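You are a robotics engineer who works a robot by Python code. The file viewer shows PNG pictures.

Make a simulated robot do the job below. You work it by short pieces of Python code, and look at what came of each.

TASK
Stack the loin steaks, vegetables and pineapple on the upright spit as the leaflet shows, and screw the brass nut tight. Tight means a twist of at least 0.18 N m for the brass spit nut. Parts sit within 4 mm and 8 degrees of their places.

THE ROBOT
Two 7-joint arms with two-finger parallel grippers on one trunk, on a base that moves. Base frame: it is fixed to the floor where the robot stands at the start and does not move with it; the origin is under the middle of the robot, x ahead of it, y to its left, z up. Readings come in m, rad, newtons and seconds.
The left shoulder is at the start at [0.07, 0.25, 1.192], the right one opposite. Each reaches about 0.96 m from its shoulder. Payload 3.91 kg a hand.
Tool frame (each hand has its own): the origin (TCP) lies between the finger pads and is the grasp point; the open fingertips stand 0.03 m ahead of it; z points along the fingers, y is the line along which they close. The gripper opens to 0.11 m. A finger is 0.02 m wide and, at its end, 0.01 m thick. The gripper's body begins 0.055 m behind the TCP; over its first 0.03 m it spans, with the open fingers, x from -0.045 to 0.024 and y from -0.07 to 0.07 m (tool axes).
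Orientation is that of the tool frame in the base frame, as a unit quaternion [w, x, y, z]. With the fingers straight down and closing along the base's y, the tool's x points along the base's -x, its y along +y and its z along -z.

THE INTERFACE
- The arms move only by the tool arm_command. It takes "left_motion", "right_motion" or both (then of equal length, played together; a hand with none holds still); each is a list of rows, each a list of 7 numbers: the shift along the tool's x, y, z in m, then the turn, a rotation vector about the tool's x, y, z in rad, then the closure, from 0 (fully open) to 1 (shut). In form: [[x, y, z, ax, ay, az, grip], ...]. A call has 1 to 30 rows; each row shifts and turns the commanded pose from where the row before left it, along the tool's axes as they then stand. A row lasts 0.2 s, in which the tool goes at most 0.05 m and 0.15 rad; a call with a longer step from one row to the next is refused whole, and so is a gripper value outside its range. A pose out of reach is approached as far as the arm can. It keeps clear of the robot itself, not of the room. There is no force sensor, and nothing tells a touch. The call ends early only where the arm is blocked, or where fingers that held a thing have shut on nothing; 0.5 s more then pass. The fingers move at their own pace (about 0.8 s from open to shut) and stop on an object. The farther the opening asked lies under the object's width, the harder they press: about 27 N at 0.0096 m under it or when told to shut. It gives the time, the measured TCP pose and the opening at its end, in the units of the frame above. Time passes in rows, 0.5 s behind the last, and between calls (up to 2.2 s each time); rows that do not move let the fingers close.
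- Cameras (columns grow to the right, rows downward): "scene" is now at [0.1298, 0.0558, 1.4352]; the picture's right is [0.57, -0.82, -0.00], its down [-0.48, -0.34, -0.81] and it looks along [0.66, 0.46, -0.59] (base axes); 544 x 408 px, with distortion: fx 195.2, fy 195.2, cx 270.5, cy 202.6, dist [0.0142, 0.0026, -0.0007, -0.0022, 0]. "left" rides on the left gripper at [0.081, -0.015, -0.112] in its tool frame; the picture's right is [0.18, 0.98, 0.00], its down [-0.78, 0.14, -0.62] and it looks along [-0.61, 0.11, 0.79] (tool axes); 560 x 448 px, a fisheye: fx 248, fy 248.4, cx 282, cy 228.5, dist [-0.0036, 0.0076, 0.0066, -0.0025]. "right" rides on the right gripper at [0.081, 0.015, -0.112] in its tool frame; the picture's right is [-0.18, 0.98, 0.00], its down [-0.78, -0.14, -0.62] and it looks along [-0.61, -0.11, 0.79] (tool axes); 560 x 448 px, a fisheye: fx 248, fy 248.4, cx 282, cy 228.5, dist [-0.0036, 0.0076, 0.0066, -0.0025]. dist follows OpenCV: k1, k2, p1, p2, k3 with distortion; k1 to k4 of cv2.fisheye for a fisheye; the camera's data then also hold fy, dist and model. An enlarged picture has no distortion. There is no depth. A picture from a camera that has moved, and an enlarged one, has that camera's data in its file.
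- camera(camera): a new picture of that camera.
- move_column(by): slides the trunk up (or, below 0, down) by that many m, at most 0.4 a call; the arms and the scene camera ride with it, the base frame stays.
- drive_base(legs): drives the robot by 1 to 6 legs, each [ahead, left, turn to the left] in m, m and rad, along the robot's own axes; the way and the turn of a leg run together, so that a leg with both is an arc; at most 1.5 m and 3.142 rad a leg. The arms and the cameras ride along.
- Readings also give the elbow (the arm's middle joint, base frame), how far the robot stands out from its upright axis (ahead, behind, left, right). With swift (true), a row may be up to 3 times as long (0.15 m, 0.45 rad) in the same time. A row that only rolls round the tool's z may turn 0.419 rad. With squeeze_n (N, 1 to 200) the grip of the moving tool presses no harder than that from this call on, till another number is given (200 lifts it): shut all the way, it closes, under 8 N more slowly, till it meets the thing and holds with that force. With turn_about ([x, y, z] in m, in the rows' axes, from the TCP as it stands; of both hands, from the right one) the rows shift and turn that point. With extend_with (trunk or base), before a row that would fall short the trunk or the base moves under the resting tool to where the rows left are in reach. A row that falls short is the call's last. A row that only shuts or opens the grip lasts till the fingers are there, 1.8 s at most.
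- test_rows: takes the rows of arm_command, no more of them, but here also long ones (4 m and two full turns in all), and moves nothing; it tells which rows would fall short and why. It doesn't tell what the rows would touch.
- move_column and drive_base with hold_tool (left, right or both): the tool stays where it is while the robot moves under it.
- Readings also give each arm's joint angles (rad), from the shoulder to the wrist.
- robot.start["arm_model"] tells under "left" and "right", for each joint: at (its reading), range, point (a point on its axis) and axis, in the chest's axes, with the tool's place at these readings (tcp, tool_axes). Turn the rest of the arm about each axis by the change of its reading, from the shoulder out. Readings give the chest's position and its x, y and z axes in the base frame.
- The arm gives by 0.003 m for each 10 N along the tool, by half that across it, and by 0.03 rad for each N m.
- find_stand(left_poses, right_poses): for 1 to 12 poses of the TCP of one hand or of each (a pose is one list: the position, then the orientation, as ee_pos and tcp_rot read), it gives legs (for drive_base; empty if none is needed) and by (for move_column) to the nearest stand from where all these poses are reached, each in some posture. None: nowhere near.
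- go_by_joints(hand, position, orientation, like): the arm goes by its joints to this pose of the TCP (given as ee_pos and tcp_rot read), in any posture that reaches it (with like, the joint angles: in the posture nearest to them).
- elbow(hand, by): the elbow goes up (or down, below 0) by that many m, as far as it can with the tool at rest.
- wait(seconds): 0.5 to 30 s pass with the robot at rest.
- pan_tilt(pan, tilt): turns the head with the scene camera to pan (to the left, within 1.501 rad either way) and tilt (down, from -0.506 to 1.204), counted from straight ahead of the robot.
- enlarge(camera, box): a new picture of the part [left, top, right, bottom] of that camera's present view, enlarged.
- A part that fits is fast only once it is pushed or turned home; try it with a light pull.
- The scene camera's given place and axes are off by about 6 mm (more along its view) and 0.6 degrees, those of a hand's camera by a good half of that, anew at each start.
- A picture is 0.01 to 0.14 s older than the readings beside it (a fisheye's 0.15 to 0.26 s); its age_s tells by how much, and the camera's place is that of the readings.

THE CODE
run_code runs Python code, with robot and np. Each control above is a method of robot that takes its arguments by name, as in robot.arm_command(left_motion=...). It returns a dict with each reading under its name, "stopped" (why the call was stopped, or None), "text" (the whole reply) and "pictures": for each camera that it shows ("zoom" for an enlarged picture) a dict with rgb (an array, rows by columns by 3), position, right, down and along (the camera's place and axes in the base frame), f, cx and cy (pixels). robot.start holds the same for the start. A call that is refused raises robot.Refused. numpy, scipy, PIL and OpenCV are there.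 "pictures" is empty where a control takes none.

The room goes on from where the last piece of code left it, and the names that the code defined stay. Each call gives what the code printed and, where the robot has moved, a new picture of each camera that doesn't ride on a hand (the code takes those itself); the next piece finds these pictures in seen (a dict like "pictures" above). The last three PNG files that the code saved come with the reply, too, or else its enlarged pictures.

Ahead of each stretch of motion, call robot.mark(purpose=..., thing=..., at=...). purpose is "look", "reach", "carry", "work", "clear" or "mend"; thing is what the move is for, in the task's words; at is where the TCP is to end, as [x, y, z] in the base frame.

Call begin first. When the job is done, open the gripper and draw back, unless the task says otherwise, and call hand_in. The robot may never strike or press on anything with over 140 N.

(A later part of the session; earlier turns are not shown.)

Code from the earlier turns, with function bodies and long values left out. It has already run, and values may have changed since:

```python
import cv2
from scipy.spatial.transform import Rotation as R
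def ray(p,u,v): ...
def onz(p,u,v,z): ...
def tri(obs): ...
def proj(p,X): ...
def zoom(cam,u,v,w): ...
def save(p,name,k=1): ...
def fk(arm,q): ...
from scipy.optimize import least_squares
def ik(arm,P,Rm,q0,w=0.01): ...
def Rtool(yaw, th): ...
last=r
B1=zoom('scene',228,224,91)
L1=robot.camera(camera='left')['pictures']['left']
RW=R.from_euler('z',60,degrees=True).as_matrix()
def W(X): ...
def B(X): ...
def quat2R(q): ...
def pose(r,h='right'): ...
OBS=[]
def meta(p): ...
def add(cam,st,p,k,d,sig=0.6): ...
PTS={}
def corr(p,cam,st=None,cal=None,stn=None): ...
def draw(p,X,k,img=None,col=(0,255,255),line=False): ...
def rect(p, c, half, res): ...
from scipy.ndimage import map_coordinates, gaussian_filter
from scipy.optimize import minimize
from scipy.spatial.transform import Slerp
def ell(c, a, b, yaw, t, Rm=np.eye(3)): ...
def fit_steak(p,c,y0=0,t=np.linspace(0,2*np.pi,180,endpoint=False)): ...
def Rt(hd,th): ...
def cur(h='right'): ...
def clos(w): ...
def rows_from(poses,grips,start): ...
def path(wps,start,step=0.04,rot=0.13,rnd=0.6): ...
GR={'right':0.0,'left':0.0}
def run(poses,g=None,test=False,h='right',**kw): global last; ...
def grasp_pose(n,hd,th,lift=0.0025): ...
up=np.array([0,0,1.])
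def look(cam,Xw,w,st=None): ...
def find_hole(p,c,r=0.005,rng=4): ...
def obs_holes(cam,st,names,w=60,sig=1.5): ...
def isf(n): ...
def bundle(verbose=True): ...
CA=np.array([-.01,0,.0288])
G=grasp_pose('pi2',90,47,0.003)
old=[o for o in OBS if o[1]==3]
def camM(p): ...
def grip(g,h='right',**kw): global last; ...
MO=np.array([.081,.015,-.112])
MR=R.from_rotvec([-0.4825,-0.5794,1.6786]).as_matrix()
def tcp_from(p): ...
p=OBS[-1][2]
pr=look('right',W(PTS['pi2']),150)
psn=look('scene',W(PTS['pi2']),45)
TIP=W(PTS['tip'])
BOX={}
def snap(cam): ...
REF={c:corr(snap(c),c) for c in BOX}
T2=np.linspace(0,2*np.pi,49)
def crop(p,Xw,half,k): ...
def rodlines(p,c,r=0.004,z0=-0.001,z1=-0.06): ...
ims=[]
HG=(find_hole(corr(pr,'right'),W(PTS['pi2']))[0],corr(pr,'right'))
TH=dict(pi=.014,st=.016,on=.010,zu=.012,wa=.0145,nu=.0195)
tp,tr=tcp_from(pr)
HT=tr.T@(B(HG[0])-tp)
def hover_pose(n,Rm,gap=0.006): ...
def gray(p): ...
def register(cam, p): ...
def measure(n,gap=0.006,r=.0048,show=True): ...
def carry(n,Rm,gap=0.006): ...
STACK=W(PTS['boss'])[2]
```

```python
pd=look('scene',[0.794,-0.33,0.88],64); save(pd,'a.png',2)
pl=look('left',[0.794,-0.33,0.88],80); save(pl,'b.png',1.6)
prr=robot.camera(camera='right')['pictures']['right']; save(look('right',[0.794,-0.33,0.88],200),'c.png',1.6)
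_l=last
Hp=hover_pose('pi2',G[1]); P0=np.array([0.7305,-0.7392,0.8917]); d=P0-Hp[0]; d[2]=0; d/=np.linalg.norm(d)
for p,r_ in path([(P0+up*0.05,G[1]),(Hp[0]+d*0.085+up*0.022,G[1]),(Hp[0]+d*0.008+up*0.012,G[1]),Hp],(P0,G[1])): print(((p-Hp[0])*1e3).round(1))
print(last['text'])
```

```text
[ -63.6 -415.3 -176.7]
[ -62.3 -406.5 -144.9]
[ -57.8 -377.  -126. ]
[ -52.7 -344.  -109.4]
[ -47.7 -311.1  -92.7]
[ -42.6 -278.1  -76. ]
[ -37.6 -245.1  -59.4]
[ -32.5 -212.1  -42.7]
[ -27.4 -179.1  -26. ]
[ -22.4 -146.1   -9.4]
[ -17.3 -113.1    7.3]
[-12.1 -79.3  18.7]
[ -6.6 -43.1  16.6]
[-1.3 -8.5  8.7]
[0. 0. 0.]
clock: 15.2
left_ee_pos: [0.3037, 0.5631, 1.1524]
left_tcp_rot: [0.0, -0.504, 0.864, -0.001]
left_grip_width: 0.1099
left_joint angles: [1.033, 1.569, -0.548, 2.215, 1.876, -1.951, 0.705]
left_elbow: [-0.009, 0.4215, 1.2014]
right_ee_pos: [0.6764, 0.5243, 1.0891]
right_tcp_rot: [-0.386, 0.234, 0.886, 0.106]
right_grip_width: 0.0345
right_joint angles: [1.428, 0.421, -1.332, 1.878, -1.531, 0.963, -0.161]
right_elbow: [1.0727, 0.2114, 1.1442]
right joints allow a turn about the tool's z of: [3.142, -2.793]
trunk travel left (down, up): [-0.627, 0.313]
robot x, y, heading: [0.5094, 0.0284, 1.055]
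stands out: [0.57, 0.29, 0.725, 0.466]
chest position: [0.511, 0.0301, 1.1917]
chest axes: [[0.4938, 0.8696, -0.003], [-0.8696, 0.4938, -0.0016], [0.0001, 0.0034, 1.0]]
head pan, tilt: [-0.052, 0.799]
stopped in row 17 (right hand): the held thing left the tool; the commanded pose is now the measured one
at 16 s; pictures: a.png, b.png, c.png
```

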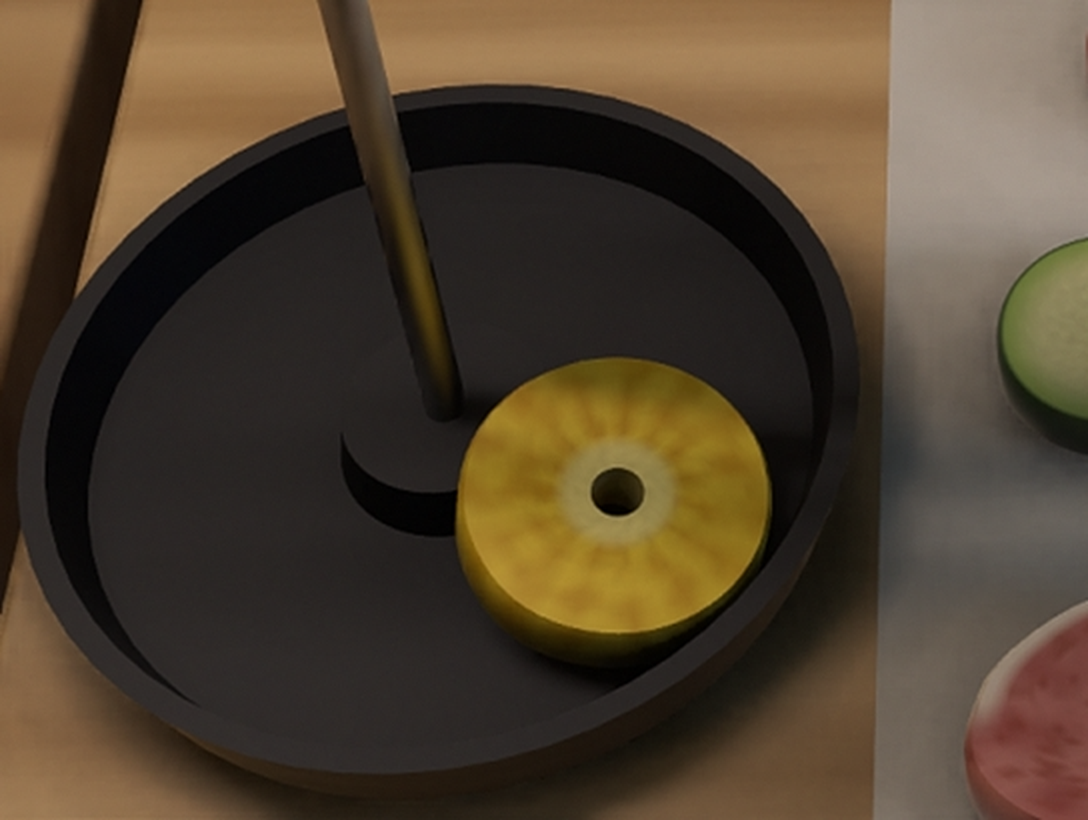

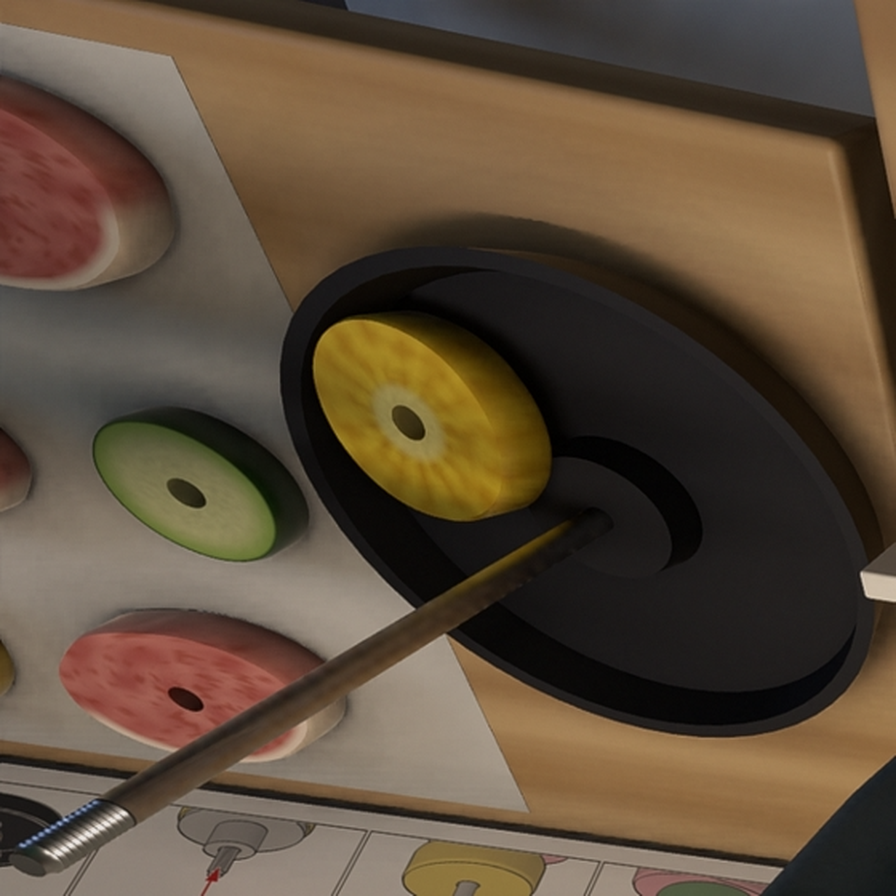

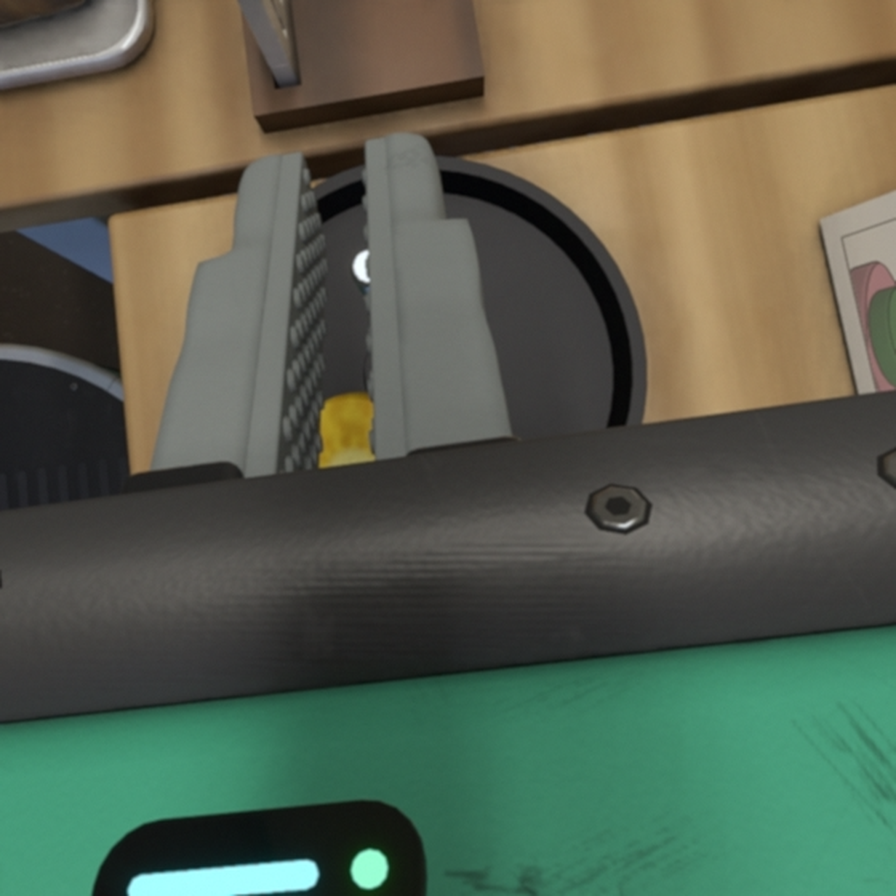

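```python
T3=np.linspace(0,2*np.pi,120,endpoint=False)
def tiltR(x): return R.from_rotvec(np.radians([x[0],x[1],0])).as_matrix()
def fit_disc(pics,c,tilt,a,b=None,yaw=0,rh=.0048,free=True):
    b=a if b is None else b
    def score(x,ims,dd):
        tot=0; Rm=tiltR(x[3:5])
        for i,(p,im) in enumerate(zip(pics,ims)):
            cc=np.array(c)+x[:3]*1e-3; sh=x[4+2*i:6+2*i] if (i>0 and free) else np.zeros(2)
            for (ra,rb),wt in(((a,b),1),((rh,rh),.5)):
                v=[]
                for d in(-dd,dd):
                    uv=proj(p,B(ell(cc,ra+d,rb+d,x[5],T3,Rm)))+sh*4
                    v.append(np.stack([map_coordinates(im[...,k],[uv[:,1],uv[:,0]],order=1,mode='nearest') for k in range(3)],1))
                tot-=wt*np.log(2+np.linalg.norm(v[0]-v[1],axis=1)).mean()
        return tot
    x=np.r_[0,0,0,tilt,yaw,np.zeros(2*len(pics)-2)]
    for sg,dd,stp in((3,.001,1.),(1,.0003,.3)):
        ims=[gaussian_filter(np.asarray(p['rgb']).astype(float),(sg,sg,0)) for p in pics]
        sc=np.ones(len(x))*stp; sc[3:6]*=4
        s=minimize(score,x,args=(ims,dd),method='Nelder-Mead',options=dict(initial_simplex=np.vstack([x,x+np.diag(sc)]),xatol=.02,fatol=1e-4,maxfev=1500,adaptive=True)); x=s.x
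    return np.array(c)+x[:3]*1e-3,x[3:5],x[5],x[6:],s.fun
def show_disc(pics,c,tilt,a,th,b=None,yaw=0,sh=None,H=600):
    b=a if b is None else b; Rm=tiltR(tilt); ims=[]
    for i,p in enumerate(pics):
        p=dict(p)
        if i>0 and sh is not None: p['cx']+=sh[2*i-2]*4; p['cy']+=sh[2*i-1]*4
        k=H/p['rgb'].shape[0]; im=draw(p,B(ell(c,a,b,yaw,T2,Rm)),k,line=True); draw(p,B(ell(c,.0048,.0048,0,T2,Rm)),k,im,line=True)
        draw(p,B(ell(c-Rm[:,2]*th,a,b,yaw,T2,Rm)),k,im,col=(255,0,255),line=True); draw(p,B(ell(c-Rm[:,2]*th,.0048,.0048,0,T2,Rm)),k,im,col=(255,0,255),line=True); ims.append(im[:H])
    return np.hstack(ims)
pics=[corr(pr,'right'),corr(psn,'scene')]
f1=min((fit_disc(pics,HG[0],t,.028) for t in([0,0],[6,0],[0,6])),key=lambda f:f[-1]); print(f1); save(show_disc(pics,f1[0],f1[1],.028,.014,sh=f1[3]),'a.png')
pics=[corr(pd,'scene'),corr(pl,'left')]
X,res=tri([(pics[0],617/2,491/2),(pics[1],408/1.6,422/1.6)]); print(W(X),res)
f2=min((fit_disc(pics,W(X),t,.028) for t in([10,-10],[15,-8],[8,-14])),key=lambda f:f[-1]); print(f2); save(show_disc(pics,f2[0],f2[1],.028,.014,sh=f2[3]),'b.png')
```

```text
(array([ 0.7291, -0.7265,  0.8745]), array([0.196 , 2.7266]), np.float64(14.010893162231579), array([ 1.3121, -1.7626]), np.float64(-10.514601268923647))
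[ 0.7672 -0.3475  0.8917] [0.0006595472336638603, 0.0006595472336638984]
(array([ 0.7642, -0.3479,  0.895 ]), array([11.2127, -7.6364]), np.float64(-11.131623346585478), array([2.2606, 1.3932]), np.float64(-11.669857673755539))
at 16 s; pictures: a.png, b.png
```

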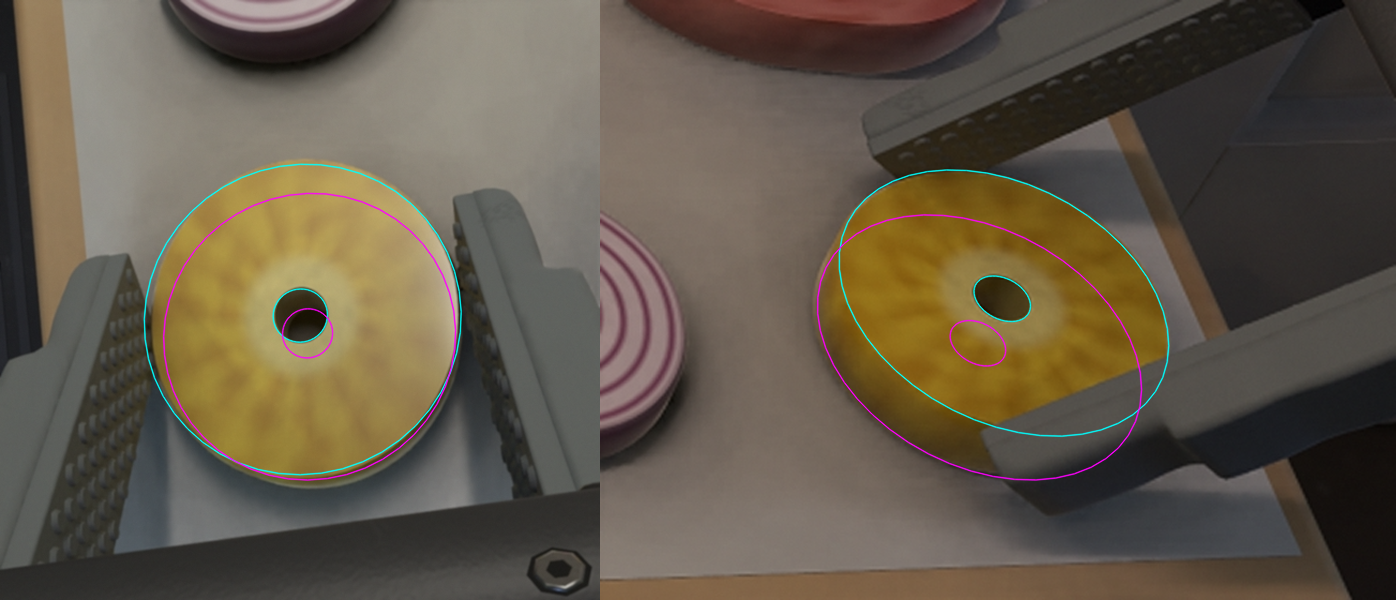

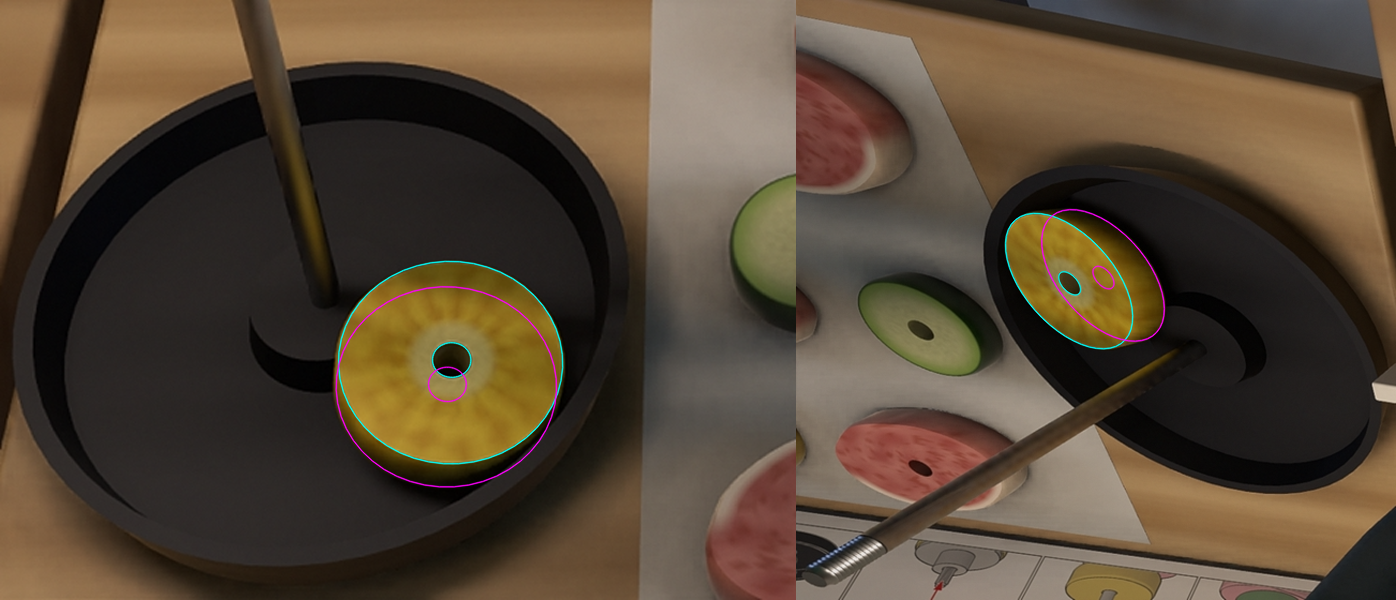

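```python
def circ(p,pts,k,c=None):
    def f(x):
        P=np.array([W(onz(p,(u+.5)/k-.5,(v+.5)/k-.5,x[0])) for u,v in pts]); return np.linalg.norm(P[:,:2]-TIP[:2],axis=1)-x[1]
    s=least_squares(f,[.88,.07]); return s.x,np.abs(s.fun).max()
pb=corr(B1,'scene',1)
print('rim out',circ(pb,[(248,548),(580,284),(840,480),(500,768)],2))
print('rim in',circ(pb,[(268,548),(580,297),(821,480),(500,750)],2))
print('floor',circ(pb,[(298,575),(585,339),(808,520)],2))
print('boss top',circ(pb,[(475,525),(540,571),(623,505)],2),'boss foot',circ(pb,[(545,602),(635,527),(477,560)],2))
# present slice, from scene and left registered on the background
qs=register('scene',snap('scene')); ql=register('left',snap('left'))
def rebase(p,cam,q):
    # picture p with the registered pose q
    s=snap(cam); out=dict(p); a=camM(q)
    d1=ray(q,280,200)[1]; q0=dict(q); q0['cx']=s['cx']; q0['cy']=s['cy']; d0=ray(q0,280,200)[1]
    M=R.from_rotvec(np.cross(d0,d1)).as_matrix()@a
    out.update(position=q['position'],right=M[:,0],down=M[:,1],along=M[:,2]); return out
pics=[rebase(pd,'scene',qs),rebase(pl,'left',ql)]
X,res=tri([(pics[0],617.5/2-.5,491.5/2-.5),(pics[1],408.5/1.6-.5,422.5/1.6-.5)]); print(W(X),res)
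print('check zu1',find_hole(pics[1],W(PTS['zu1']),.0048)[0]-W(PTS['zu1']))
fs=[fit_disc(pics,W(X),t,.028) for t in([12,-10],[15,-8],[10,-12])]
for f_ in fs: print(f_)
f2=min(fs,key=lambda f:f[-1]); save(show_disc(pics,f2[0],f2[1],.028,.014,sh=f2[3]),'b.png'); XD=W(X)
```

```text
rim out (array([0.8845, 0.0799]), np.float64(0.00032620251327622474))
rim in (array([0.8844, 0.0747]), np.float64(0.00044630132708767256))
floor (array([0.8708, 0.0699]), np.float64(0.0005692807857516774))
boss top (array([0.8823, 0.02  ]), np.float64(0.00033140110454981525)) boss foot (array([0.8704, 0.022 ]), np.float64(0.0002675893964191982))
scene shift [4.04 1.78] 36 [0.42 0.07]
left shift [-2.   -0.24] 70 [0.17 0.08]
[ 0.7665 -0.3476  0.8906] [0.0001955404804041724, 0.00019554048040416183]
check zu1 [-0.0018  0.0015  0.    ]
(array([ 0.7639, -0.3482,  0.8946]), array([11.6162, -7.6957]), np.float64(-16.750976672631534), array([2.8017, 0.6658]), np.float64(-11.656967201101866))
(array([ 0.7639, -0.3482,  0.8945]), array([11.583 , -7.7516]), np.float64(-11.038680539124693), array([2.7382, 0.6441]), np.float64(-11.657428608931035))
(array([ 0.7639, -0.3482,  0.8945]), array([11.5876, -7.7528]), np.float64(-11.030384540841563), array([2.7431, 0.6455]), np.float64(-11.65741216991264))
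at 16 s; pictures: b.png
```

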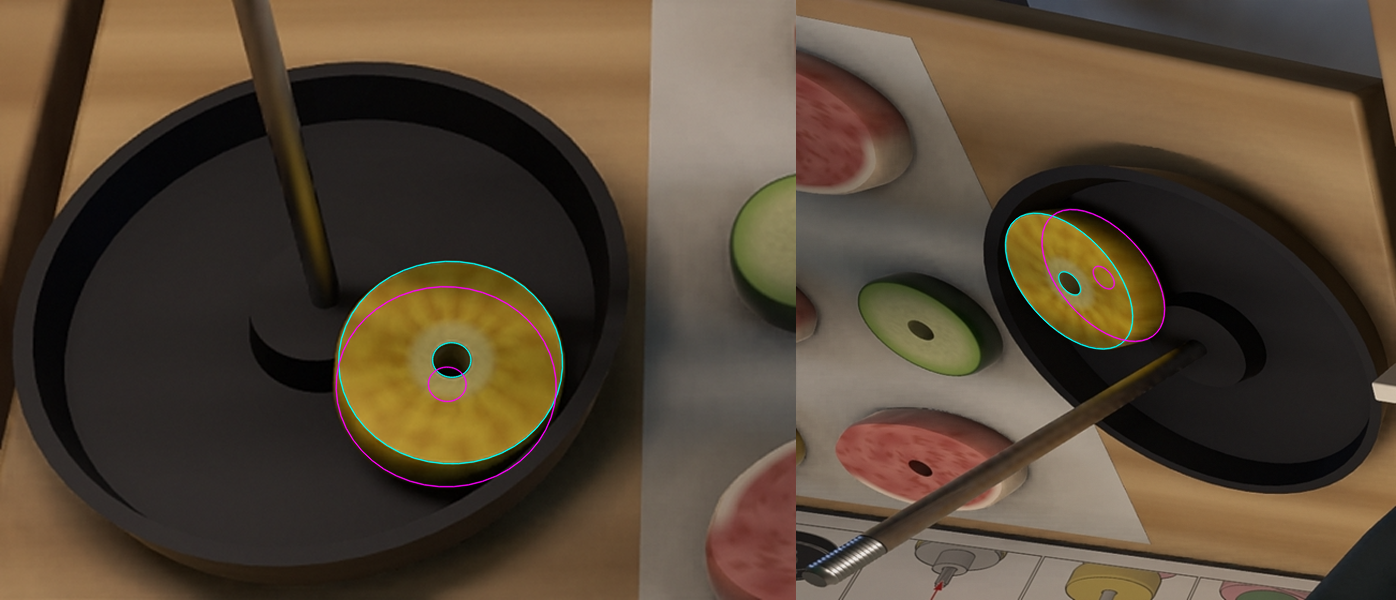

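```python
HD=54.; ND=R.from_euler('z',HD,degrees=True).apply(R.from_euler('y',-14,degrees=True).apply(up)); print(ND)
RD=Rt(HD,46+14); XD=np.array([0.7665,-0.3476,0.8907])
GD=(XD-ND*0.014-RD@CA,RD); print(GD[0], GD[0]+RD@CA)
P0,R0=cur()
mid=Slerp([0,1],R.from_matrix([R0,RD]))(0.3).as_matrix()
ps=path([(P0+[-0.022,-0.042,0.0],mid),(GD[0]+ND*0.035,RD)],(P0,R0),step=0.035); ps+=[ps[-1]]*2
run(ps,clos(0.068),test=True)
robot.mark(purpose='mend',thing='pineapple slice that fell into the dish',at=B(GD[0]).tolist())
run(ps,clos(0.068))
pr=look('right',XD,150); pc=corr(pr,'right')
f3=fit_disc([pc],XD,[11.3,-8.2],.028); print(f3)
save(show_disc([pc],XD,[11.3,-8.2],.028,.014,H=800),'a.png')
```

```text
[-0.1422 -0.1957  0.9703]
[ 0.7568 -0.361   0.9002] [ 0.7685 -0.3449  0.8771]
10 every row is in reach
10 rows; stop None | pos [ 0.7521 -0.3703  0.9344] err mm [ 0.3 -2.4  0.3] rot err [ 0.0015  0.0008 -0.0001] w 0.0684 q [0.89, 0.552, -1.374, 2.204, -2.82, 0.913, 0.789] elbow [ 0.622  -0.8707  0.9751] chest [0.5105, 0.0312, 1.1934]
["right joints allow a turn about the tool's z of: [3.142, -4.014]"]
(array([ 0.7654, -0.3496,  0.8924]), array([11.357 , -7.5506]), np.float64(-3.7135559532688625), array([], dtype=float64), np.float64(-7.558197194745699))
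at 19 s; pictures: scene, a.png
```

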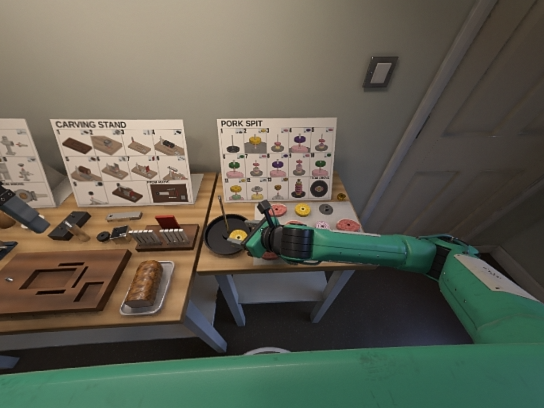

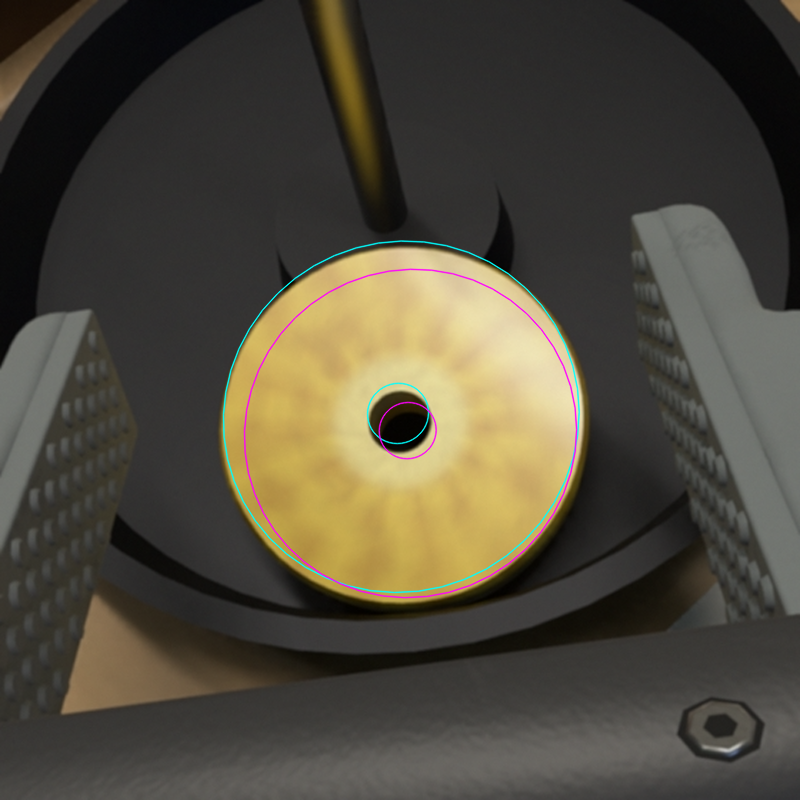

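```python
XD=np.array([0.7659,-0.3487,0.8912]); GD=(XD-ND*0.0145-RD@CA,RD)
ps=path([GD],cur(),step=0.02); run(ps,test=True); run(ps+[ps[-1]])
def hole_tool(w=110,a=.028,b=None,th=.014,guess=None,tilt=(0,0)):
    full=robot.camera(camera='right')['pictures']['right']; tp,tr=tcp_from(full)
    c=W(tp+tr@(HT if guess is None else guess)); p=look('right',c,w); return p,c
HB=[222.,130.,342.,250.]
def hand(): return robot.enlarge(camera='right',box=HB)['pictures']['zoom']
h0=hand(); l0=look('left',XD,50)
save(np.hstack([h0['rgb'],l0['rgb']]),'a.png',1.3); save(look('scene',XD,45),'b.png',1.6)
```

```text
3 every row is in reach
4 rows; stop None | pos [ 0.7557 -0.3616  0.8987] err mm [-0.5  0.4 -1.5] rot err [-0.0002  0.0009 -0.0007] w 0.0684 q [0.785, 0.522, -1.339, 2.138, -2.866, 0.871, 0.721] elbow [ 0.6076 -0.8588  0.9455] chest [0.5106, 0.0307, 1.1911]
["right joints allow a turn about the tool's z of: [2.967, -3.665]"]
at 20 s; pictures: scene, a.png, b.png
```

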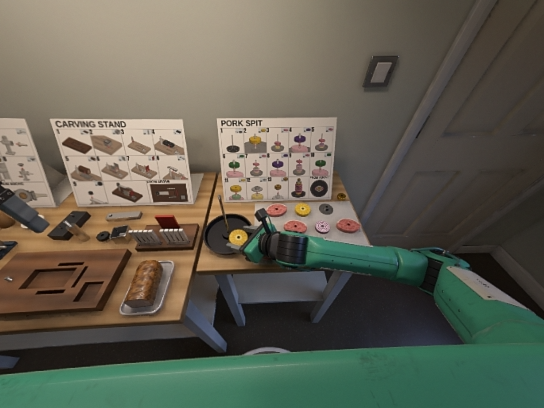

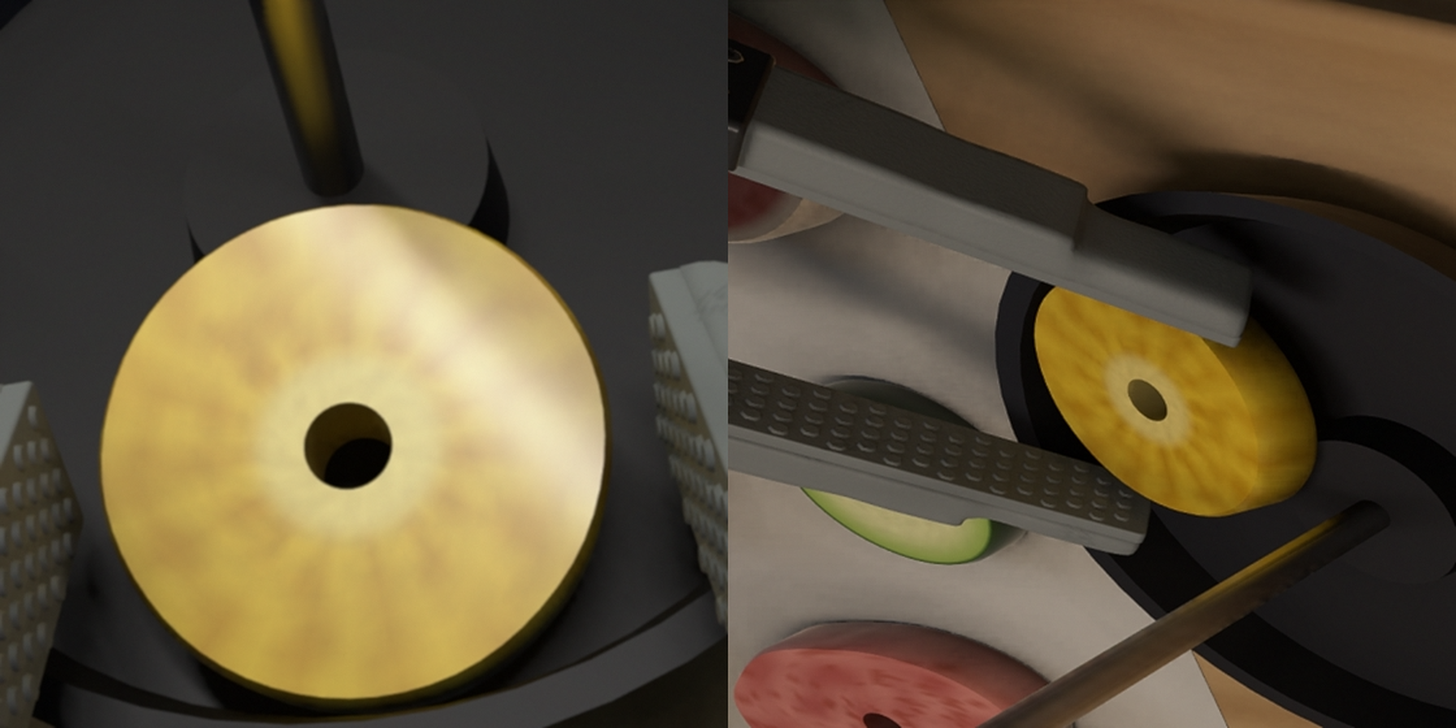

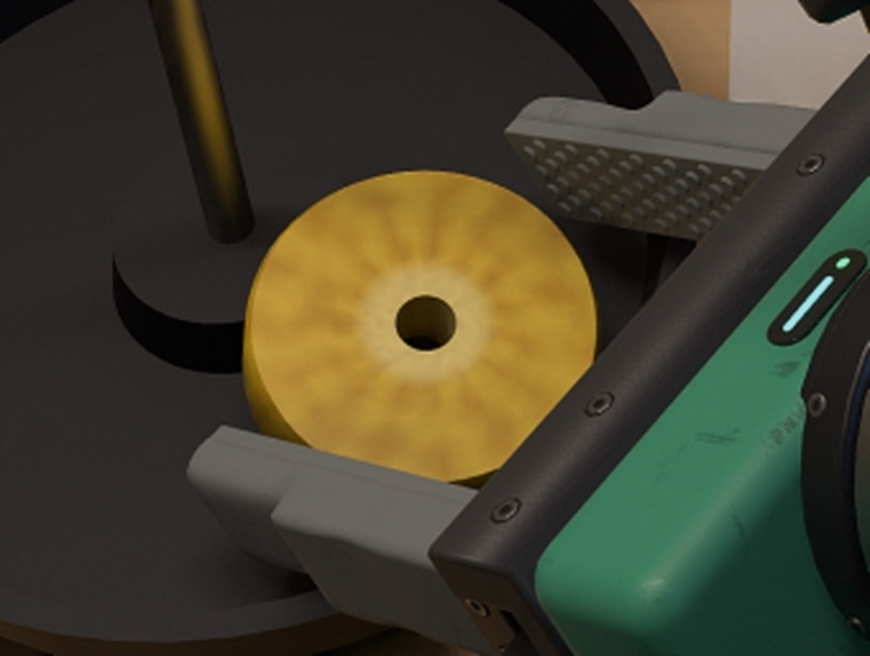

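```python
grip(1.0,squeeze_n=10)
h1=hand()
def inhand(p,th=46):
    # the picture as if the tool stood at the work origin with heading 90 and tilt th
    Rm=RW@Rt(90,th); M=Rm@MR; q=dict(p); q.update(position=Rm@MO,right=M[:,0],down=M[:,1],along=M[:,2]); return corr(q,'right')
def inhole(p,th,ztop,thick=.014):
    q=inhand(p,th); A=Rt(90,th)@CA; c,r_,sc=find_hole(q,A+up*ztop,.0048,rng=6); return ((c-A)*1e3).round(2),round(r_,2),round(sc,2)
print(inhole(h0,46,.0155),inhole(h1,46,.0155))
P0,R0=cur(); RH=Rt(90,46)
mid=Slerp([0,1],R.from_matrix([R0,RH]))(0.45).as_matrix()
ps=path([(P0+ND*0.03,R0),(P0+[-0.004,-0.024,0.095],mid)],(P0,R0),step=0.03); run(ps+[ps[-1]]*2)
h2=hand(); print(inhole(h2,46,.0155))
save(np.hstack([h1['rgb'],h2['rgb']]),'a.png',1.3)
c=cur()[0]+cur()[1]@[0,0,.02]; save(look('scene',c,45),'b.png',1.6); save(look('left',c,50),'c.png',1.3)
```

```text
grip 0.0561 None [ 0.757  -0.3614  0.9007]
(array([-0.18,  0.18, 15.5 ]), np.float64(4.77), np.float64(1.36)) (array([ 0.03,  0.55, 15.5 ]), np.float64(4.72), np.float64(1.35))
7 rows; stop None | pos [ 0.7517 -0.3852  0.9963] err mm [-1.3  0.2  0.6] rot err [0.0021 0.0037 0.0015] w 0.0555 q [1.147, 0.628, -1.368, 2.203, -2.217, 0.84, 0.394] elbow [ 0.6611 -0.8945  1.0587] chest [0.5112, 0.0301, 1.1917]
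["right joints allow a turn about the tool's z of: [3.491, -4.363]"]
(array([ 0.04,  0.49, 15.5 ]), np.float64(4.76), np.float64(1.1))
at 24 s; pictures: scene, a.png, b.png, c.png
```

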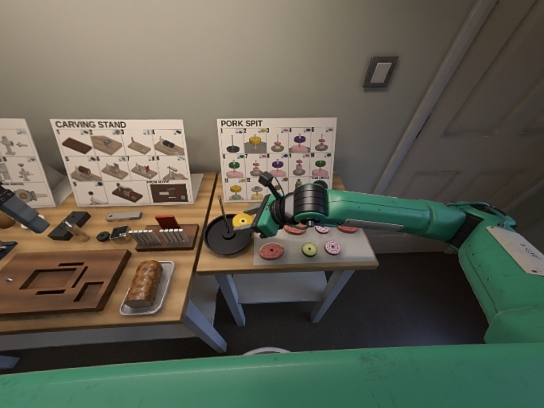

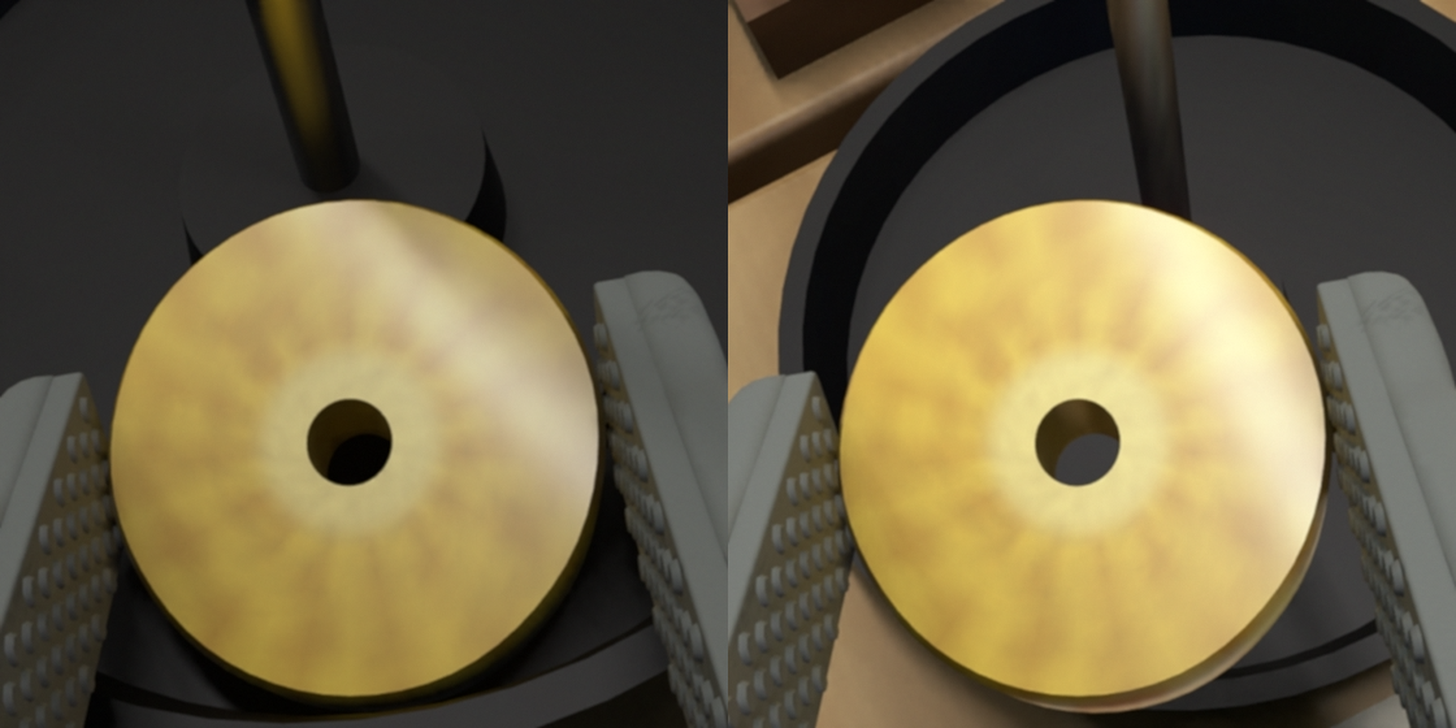

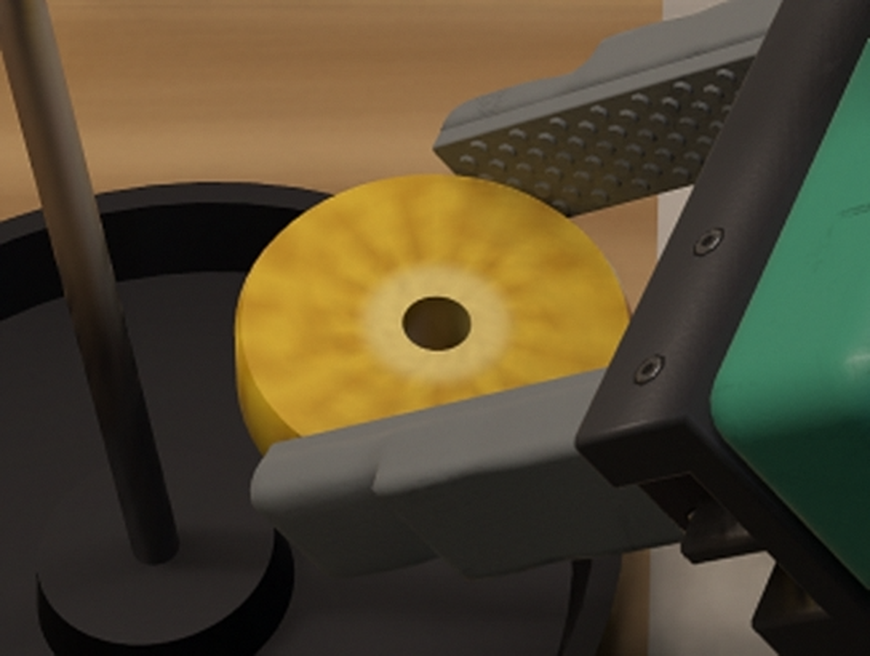

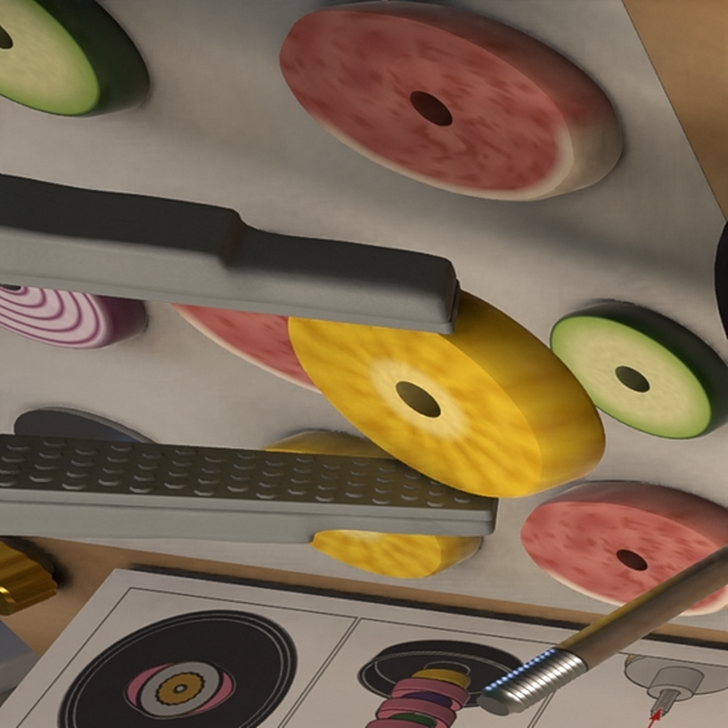

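```python
HT=CA+RH.T@np.array([0.00004,0.0005,0.0155])
def carry(n,Rm,gap=0.006,lift=0.05):
    Hp=hover_pose(n,Rm,gap); P0,R0=cur()
    d=P0-Hp[0]; d[2]=0; L=np.linalg.norm(d); d/=L
    wps=([(P0+up*lift,R0)] if lift else [])+[(Hp[0]+d*min(0.07,L)+up*0.028,Rm),(Hp[0]+d*0.004+up*0.018,Rm)]
    ps=path(wps,(P0,R0),step=0.036); return ps+[(Hp[0]+up*0.007,Rm),Hp,Hp,Hp]
robot.mark(purpose='carry',thing='first pineapple slice',at=B(hover_pose('pi2',RH,STACK-TIP[2])[0]).tolist())
run(carry('pi2',RH,lift=0)); print(inhole(hand(),46,.0155)); e=measure('pi2')
```

```text
11 rows; stop None | pos [ 0.7935 -0.3267  1.0805] err mm [-0.4 -1.2 -3.2] rot err [0.0011 0.0004 0.0006] w 0.0555 q [1.421, 0.417, -1.332, 1.869, -1.534, 0.983, -0.162] elbow [ 0.722  -0.8218  1.1406] chest [0.5115, 0.0317, 1.1913]
["right joints allow a turn about the tool's z of: [3.142, -2.793]"]
(array([-0.07,  0.67, 15.5 ]), np.float64(4.68), np.float64(0.84))
scene shift [ 3.82 -0.03] 23 [0.2  0.09]
scene [-3.59 -0.74  0.  ] 4.38 0.88
left shift [-2.12 -0.49] 40 [0.15 0.14]
left [-3.22  4.44  0.  ] 4.64 0.83
hole - aim mm [-0.26  0.28 -2.72] res [0.2 0.2]
slip mm [-0.14  0.22  0.  ] 4.72 0.86 by readings [ 0.3   0.08 -2.26]
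at 26 s; pictures: scene, a.png
```

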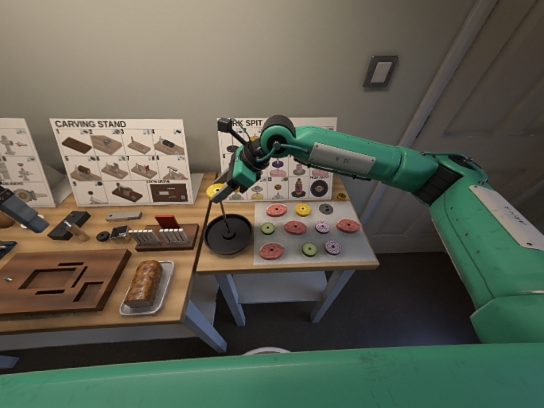

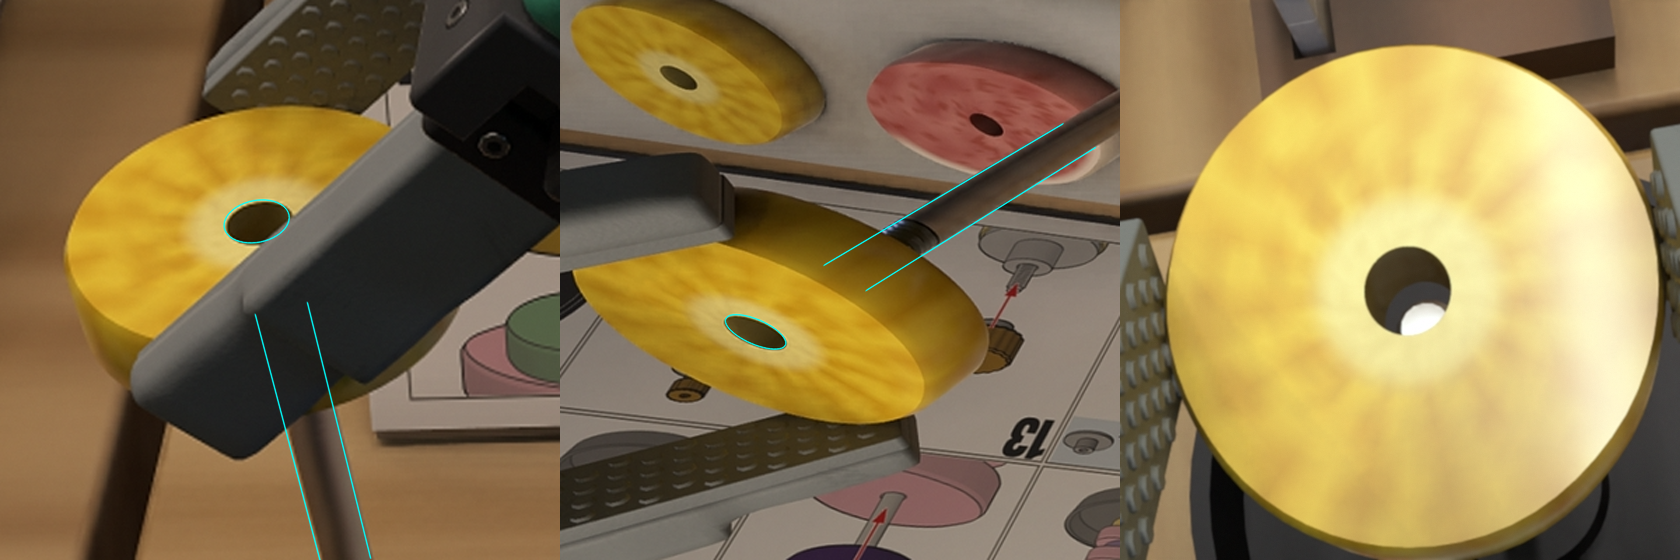

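```python
p=look('scene',TIP+up*0.13,110); q=corr(p,'scene')
im=None
for l in rodlines(q,TIP,z0=0,z1=0.1735): im=draw(q,l,2,im,line=True)
P_,R_=cur(); draw(q,B([P_+R_@MO]),2,im,col=(255,0,0)); save(im,'a.png'); print(P_+R_@MO-TIP)
p=look('left',TIP+up*0.15,60); q=corr(p,'left'); print(meta(p)); im=None
for l in rodlines(q,TIP,z0=0.1,z1=0.1735): im=draw(q,l,1.4,im,line=True)
save(im,'b.png')
```

```text
[ 0.0147 -0.0399  0.1645]
{'position': array([0.2763, 0.4872, 1.2651]), 'right': array([-0.9434,  0.3317, -0.0027]), 'down': array([0.2604, 0.7454, 0.6135]), 'along': array([ 0.2056,  0.5782, -0.7896]), 'f': 298.8, 'cx': 640.7, 'cy': -81.1, 'age_s': 0.213}
at 26 s; pictures: a.png, b.png
```

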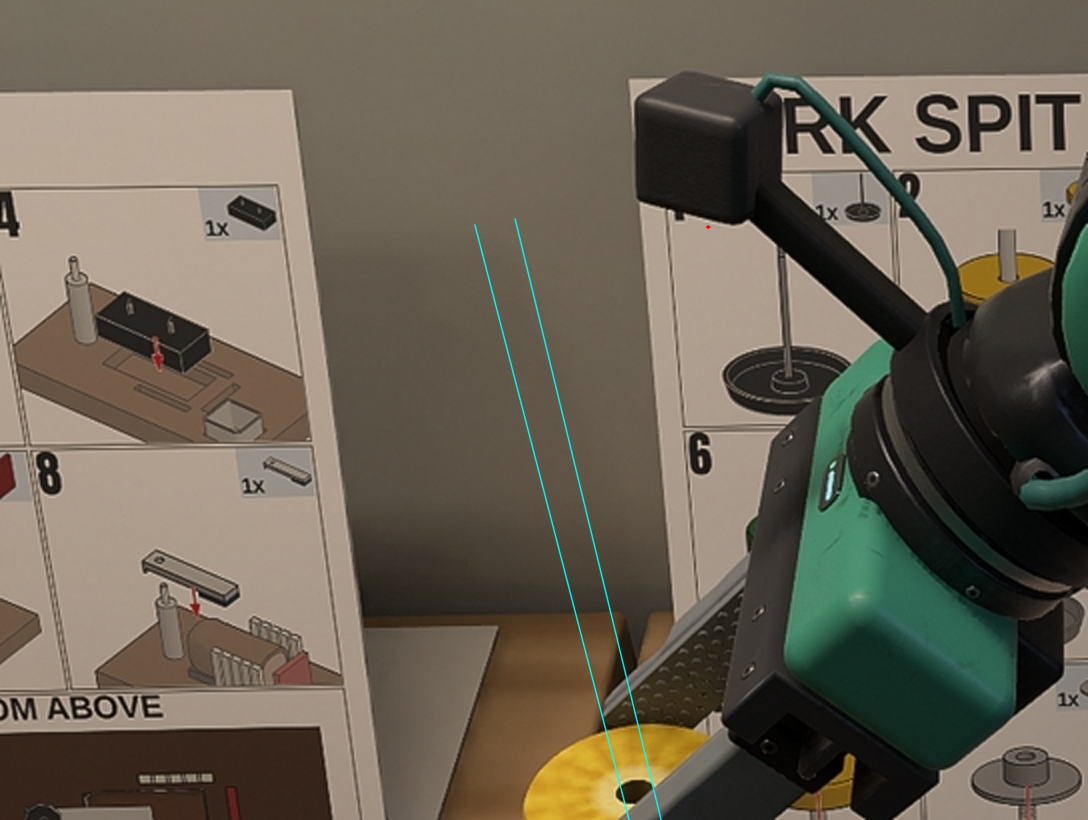

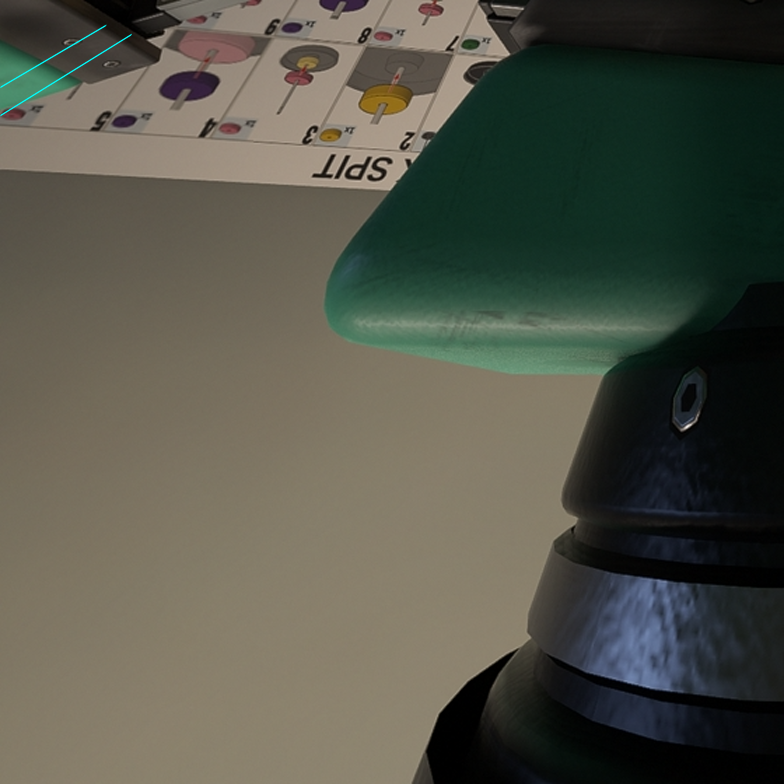

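```python
def meas():
    P,Rm=pose(last); tp,tr=tcp_from(robot.camera(camera='right')['pictures']['right'])
    return W((P+tp)/2),RW.T@R.from_matrix([Rm,tr]).mean().as_matrix()
CMD=[meas()[0],R.from_matrix([meas()[1],RH]).mean().as_matrix()]
def cur(h='right'): return CMD[0].copy(),CMD[1].copy()
def run(poses,g=None,test=False,gain=0.4,**kw):
    global last
    h='right'; g=GR[h] if g is None else g
    gs=list(g) if np.ndim(g) else [g]*len(poses)
    rows=rows_from(poses,gs,cur())
    if test: print(len(rows),robot.test_rows(right_motion=rows)['text']); return
    r=robot.arm_command(right_motion=rows,**kw); last=r; GR[h]=gs[-1]
    P,Rm=meas(); e=P-poses[-1][0]; er=R.from_matrix(Rm@poses[-1][1].T).as_rotvec()
    extra=[l for l in r['text'].splitlines() if l.split(':')[0] not in robot.start and 'allow a turn' not in l]
    k=1 if (r['stopped'] or extra) else gain
    CMD[:]=[poses[-1][0]+k*e,R.from_rotvec(k*er).as_matrix()@poses[-1][1]]
    print(len(rows),'rows; stop',r['stopped'],'| pos',P,'err mm',(e*1e3).round(1),'rot',er,'w',r[h+'_grip_width'],'q',r[h+'_joint angles'],'elbow',W(r[h+'_elbow']).round(2),'chest z',r['chest position'][2],extra)
    if r['stopped']: raise RuntimeError(r['stopped'])
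    return r
def descend(e,gap=0.006,end=0.0003):
    P0,R0=cur(); D=TIP[2]+gap+e[2]-STACK-end; lat=-np.array([e[0],e[1],0])
    st=[.001,.004,.005,.008]; tail=[.008,.003]; rem=D-sum(st)-sum(tail); n=int(np.ceil(rem/0.02))
    zs=np.cumsum(st+[rem/n]*n+tail); ps=[(P0+lat-up*z_,R0) for z_ in zs]; return ps+[ps[-1]]
def views(c,name='a.png',w=50):
    a=look('scene',c,w)['rgb']; a=cv2.resize(a,(int(a.shape[1]*560/a.shape[0]),560),interpolation=cv2.INTER_CUBIC)
    save(np.hstack([a,np.rot90(look('left',c,60)['rgb'],-1),hand()['rgb']]),name)
ps=descend(e); run(ps,test=True); run(ps,gain=0.2)
print(inhole(hand(),46,.0155)); views([*TIP[:2],STACK+0.015])
```

```text
15 every row is in reach
15 rows; stop None | pos [ 0.7955 -0.3255  0.9089] err mm [1.3 1.  0.8] rot [ 0.0007 -0.0028  0.0011] w 0.0554 q [1.176, 0.422, -1.485, 1.792, -1.73, 0.789, -0.298] elbow [ 0.7  -0.82  1.05] chest z 1.1905 []
(array([-0.15,  0.43, 15.5 ]), np.float64(4.93), np.float64(0.66))
at 29 s; pictures: scene, a.png
```

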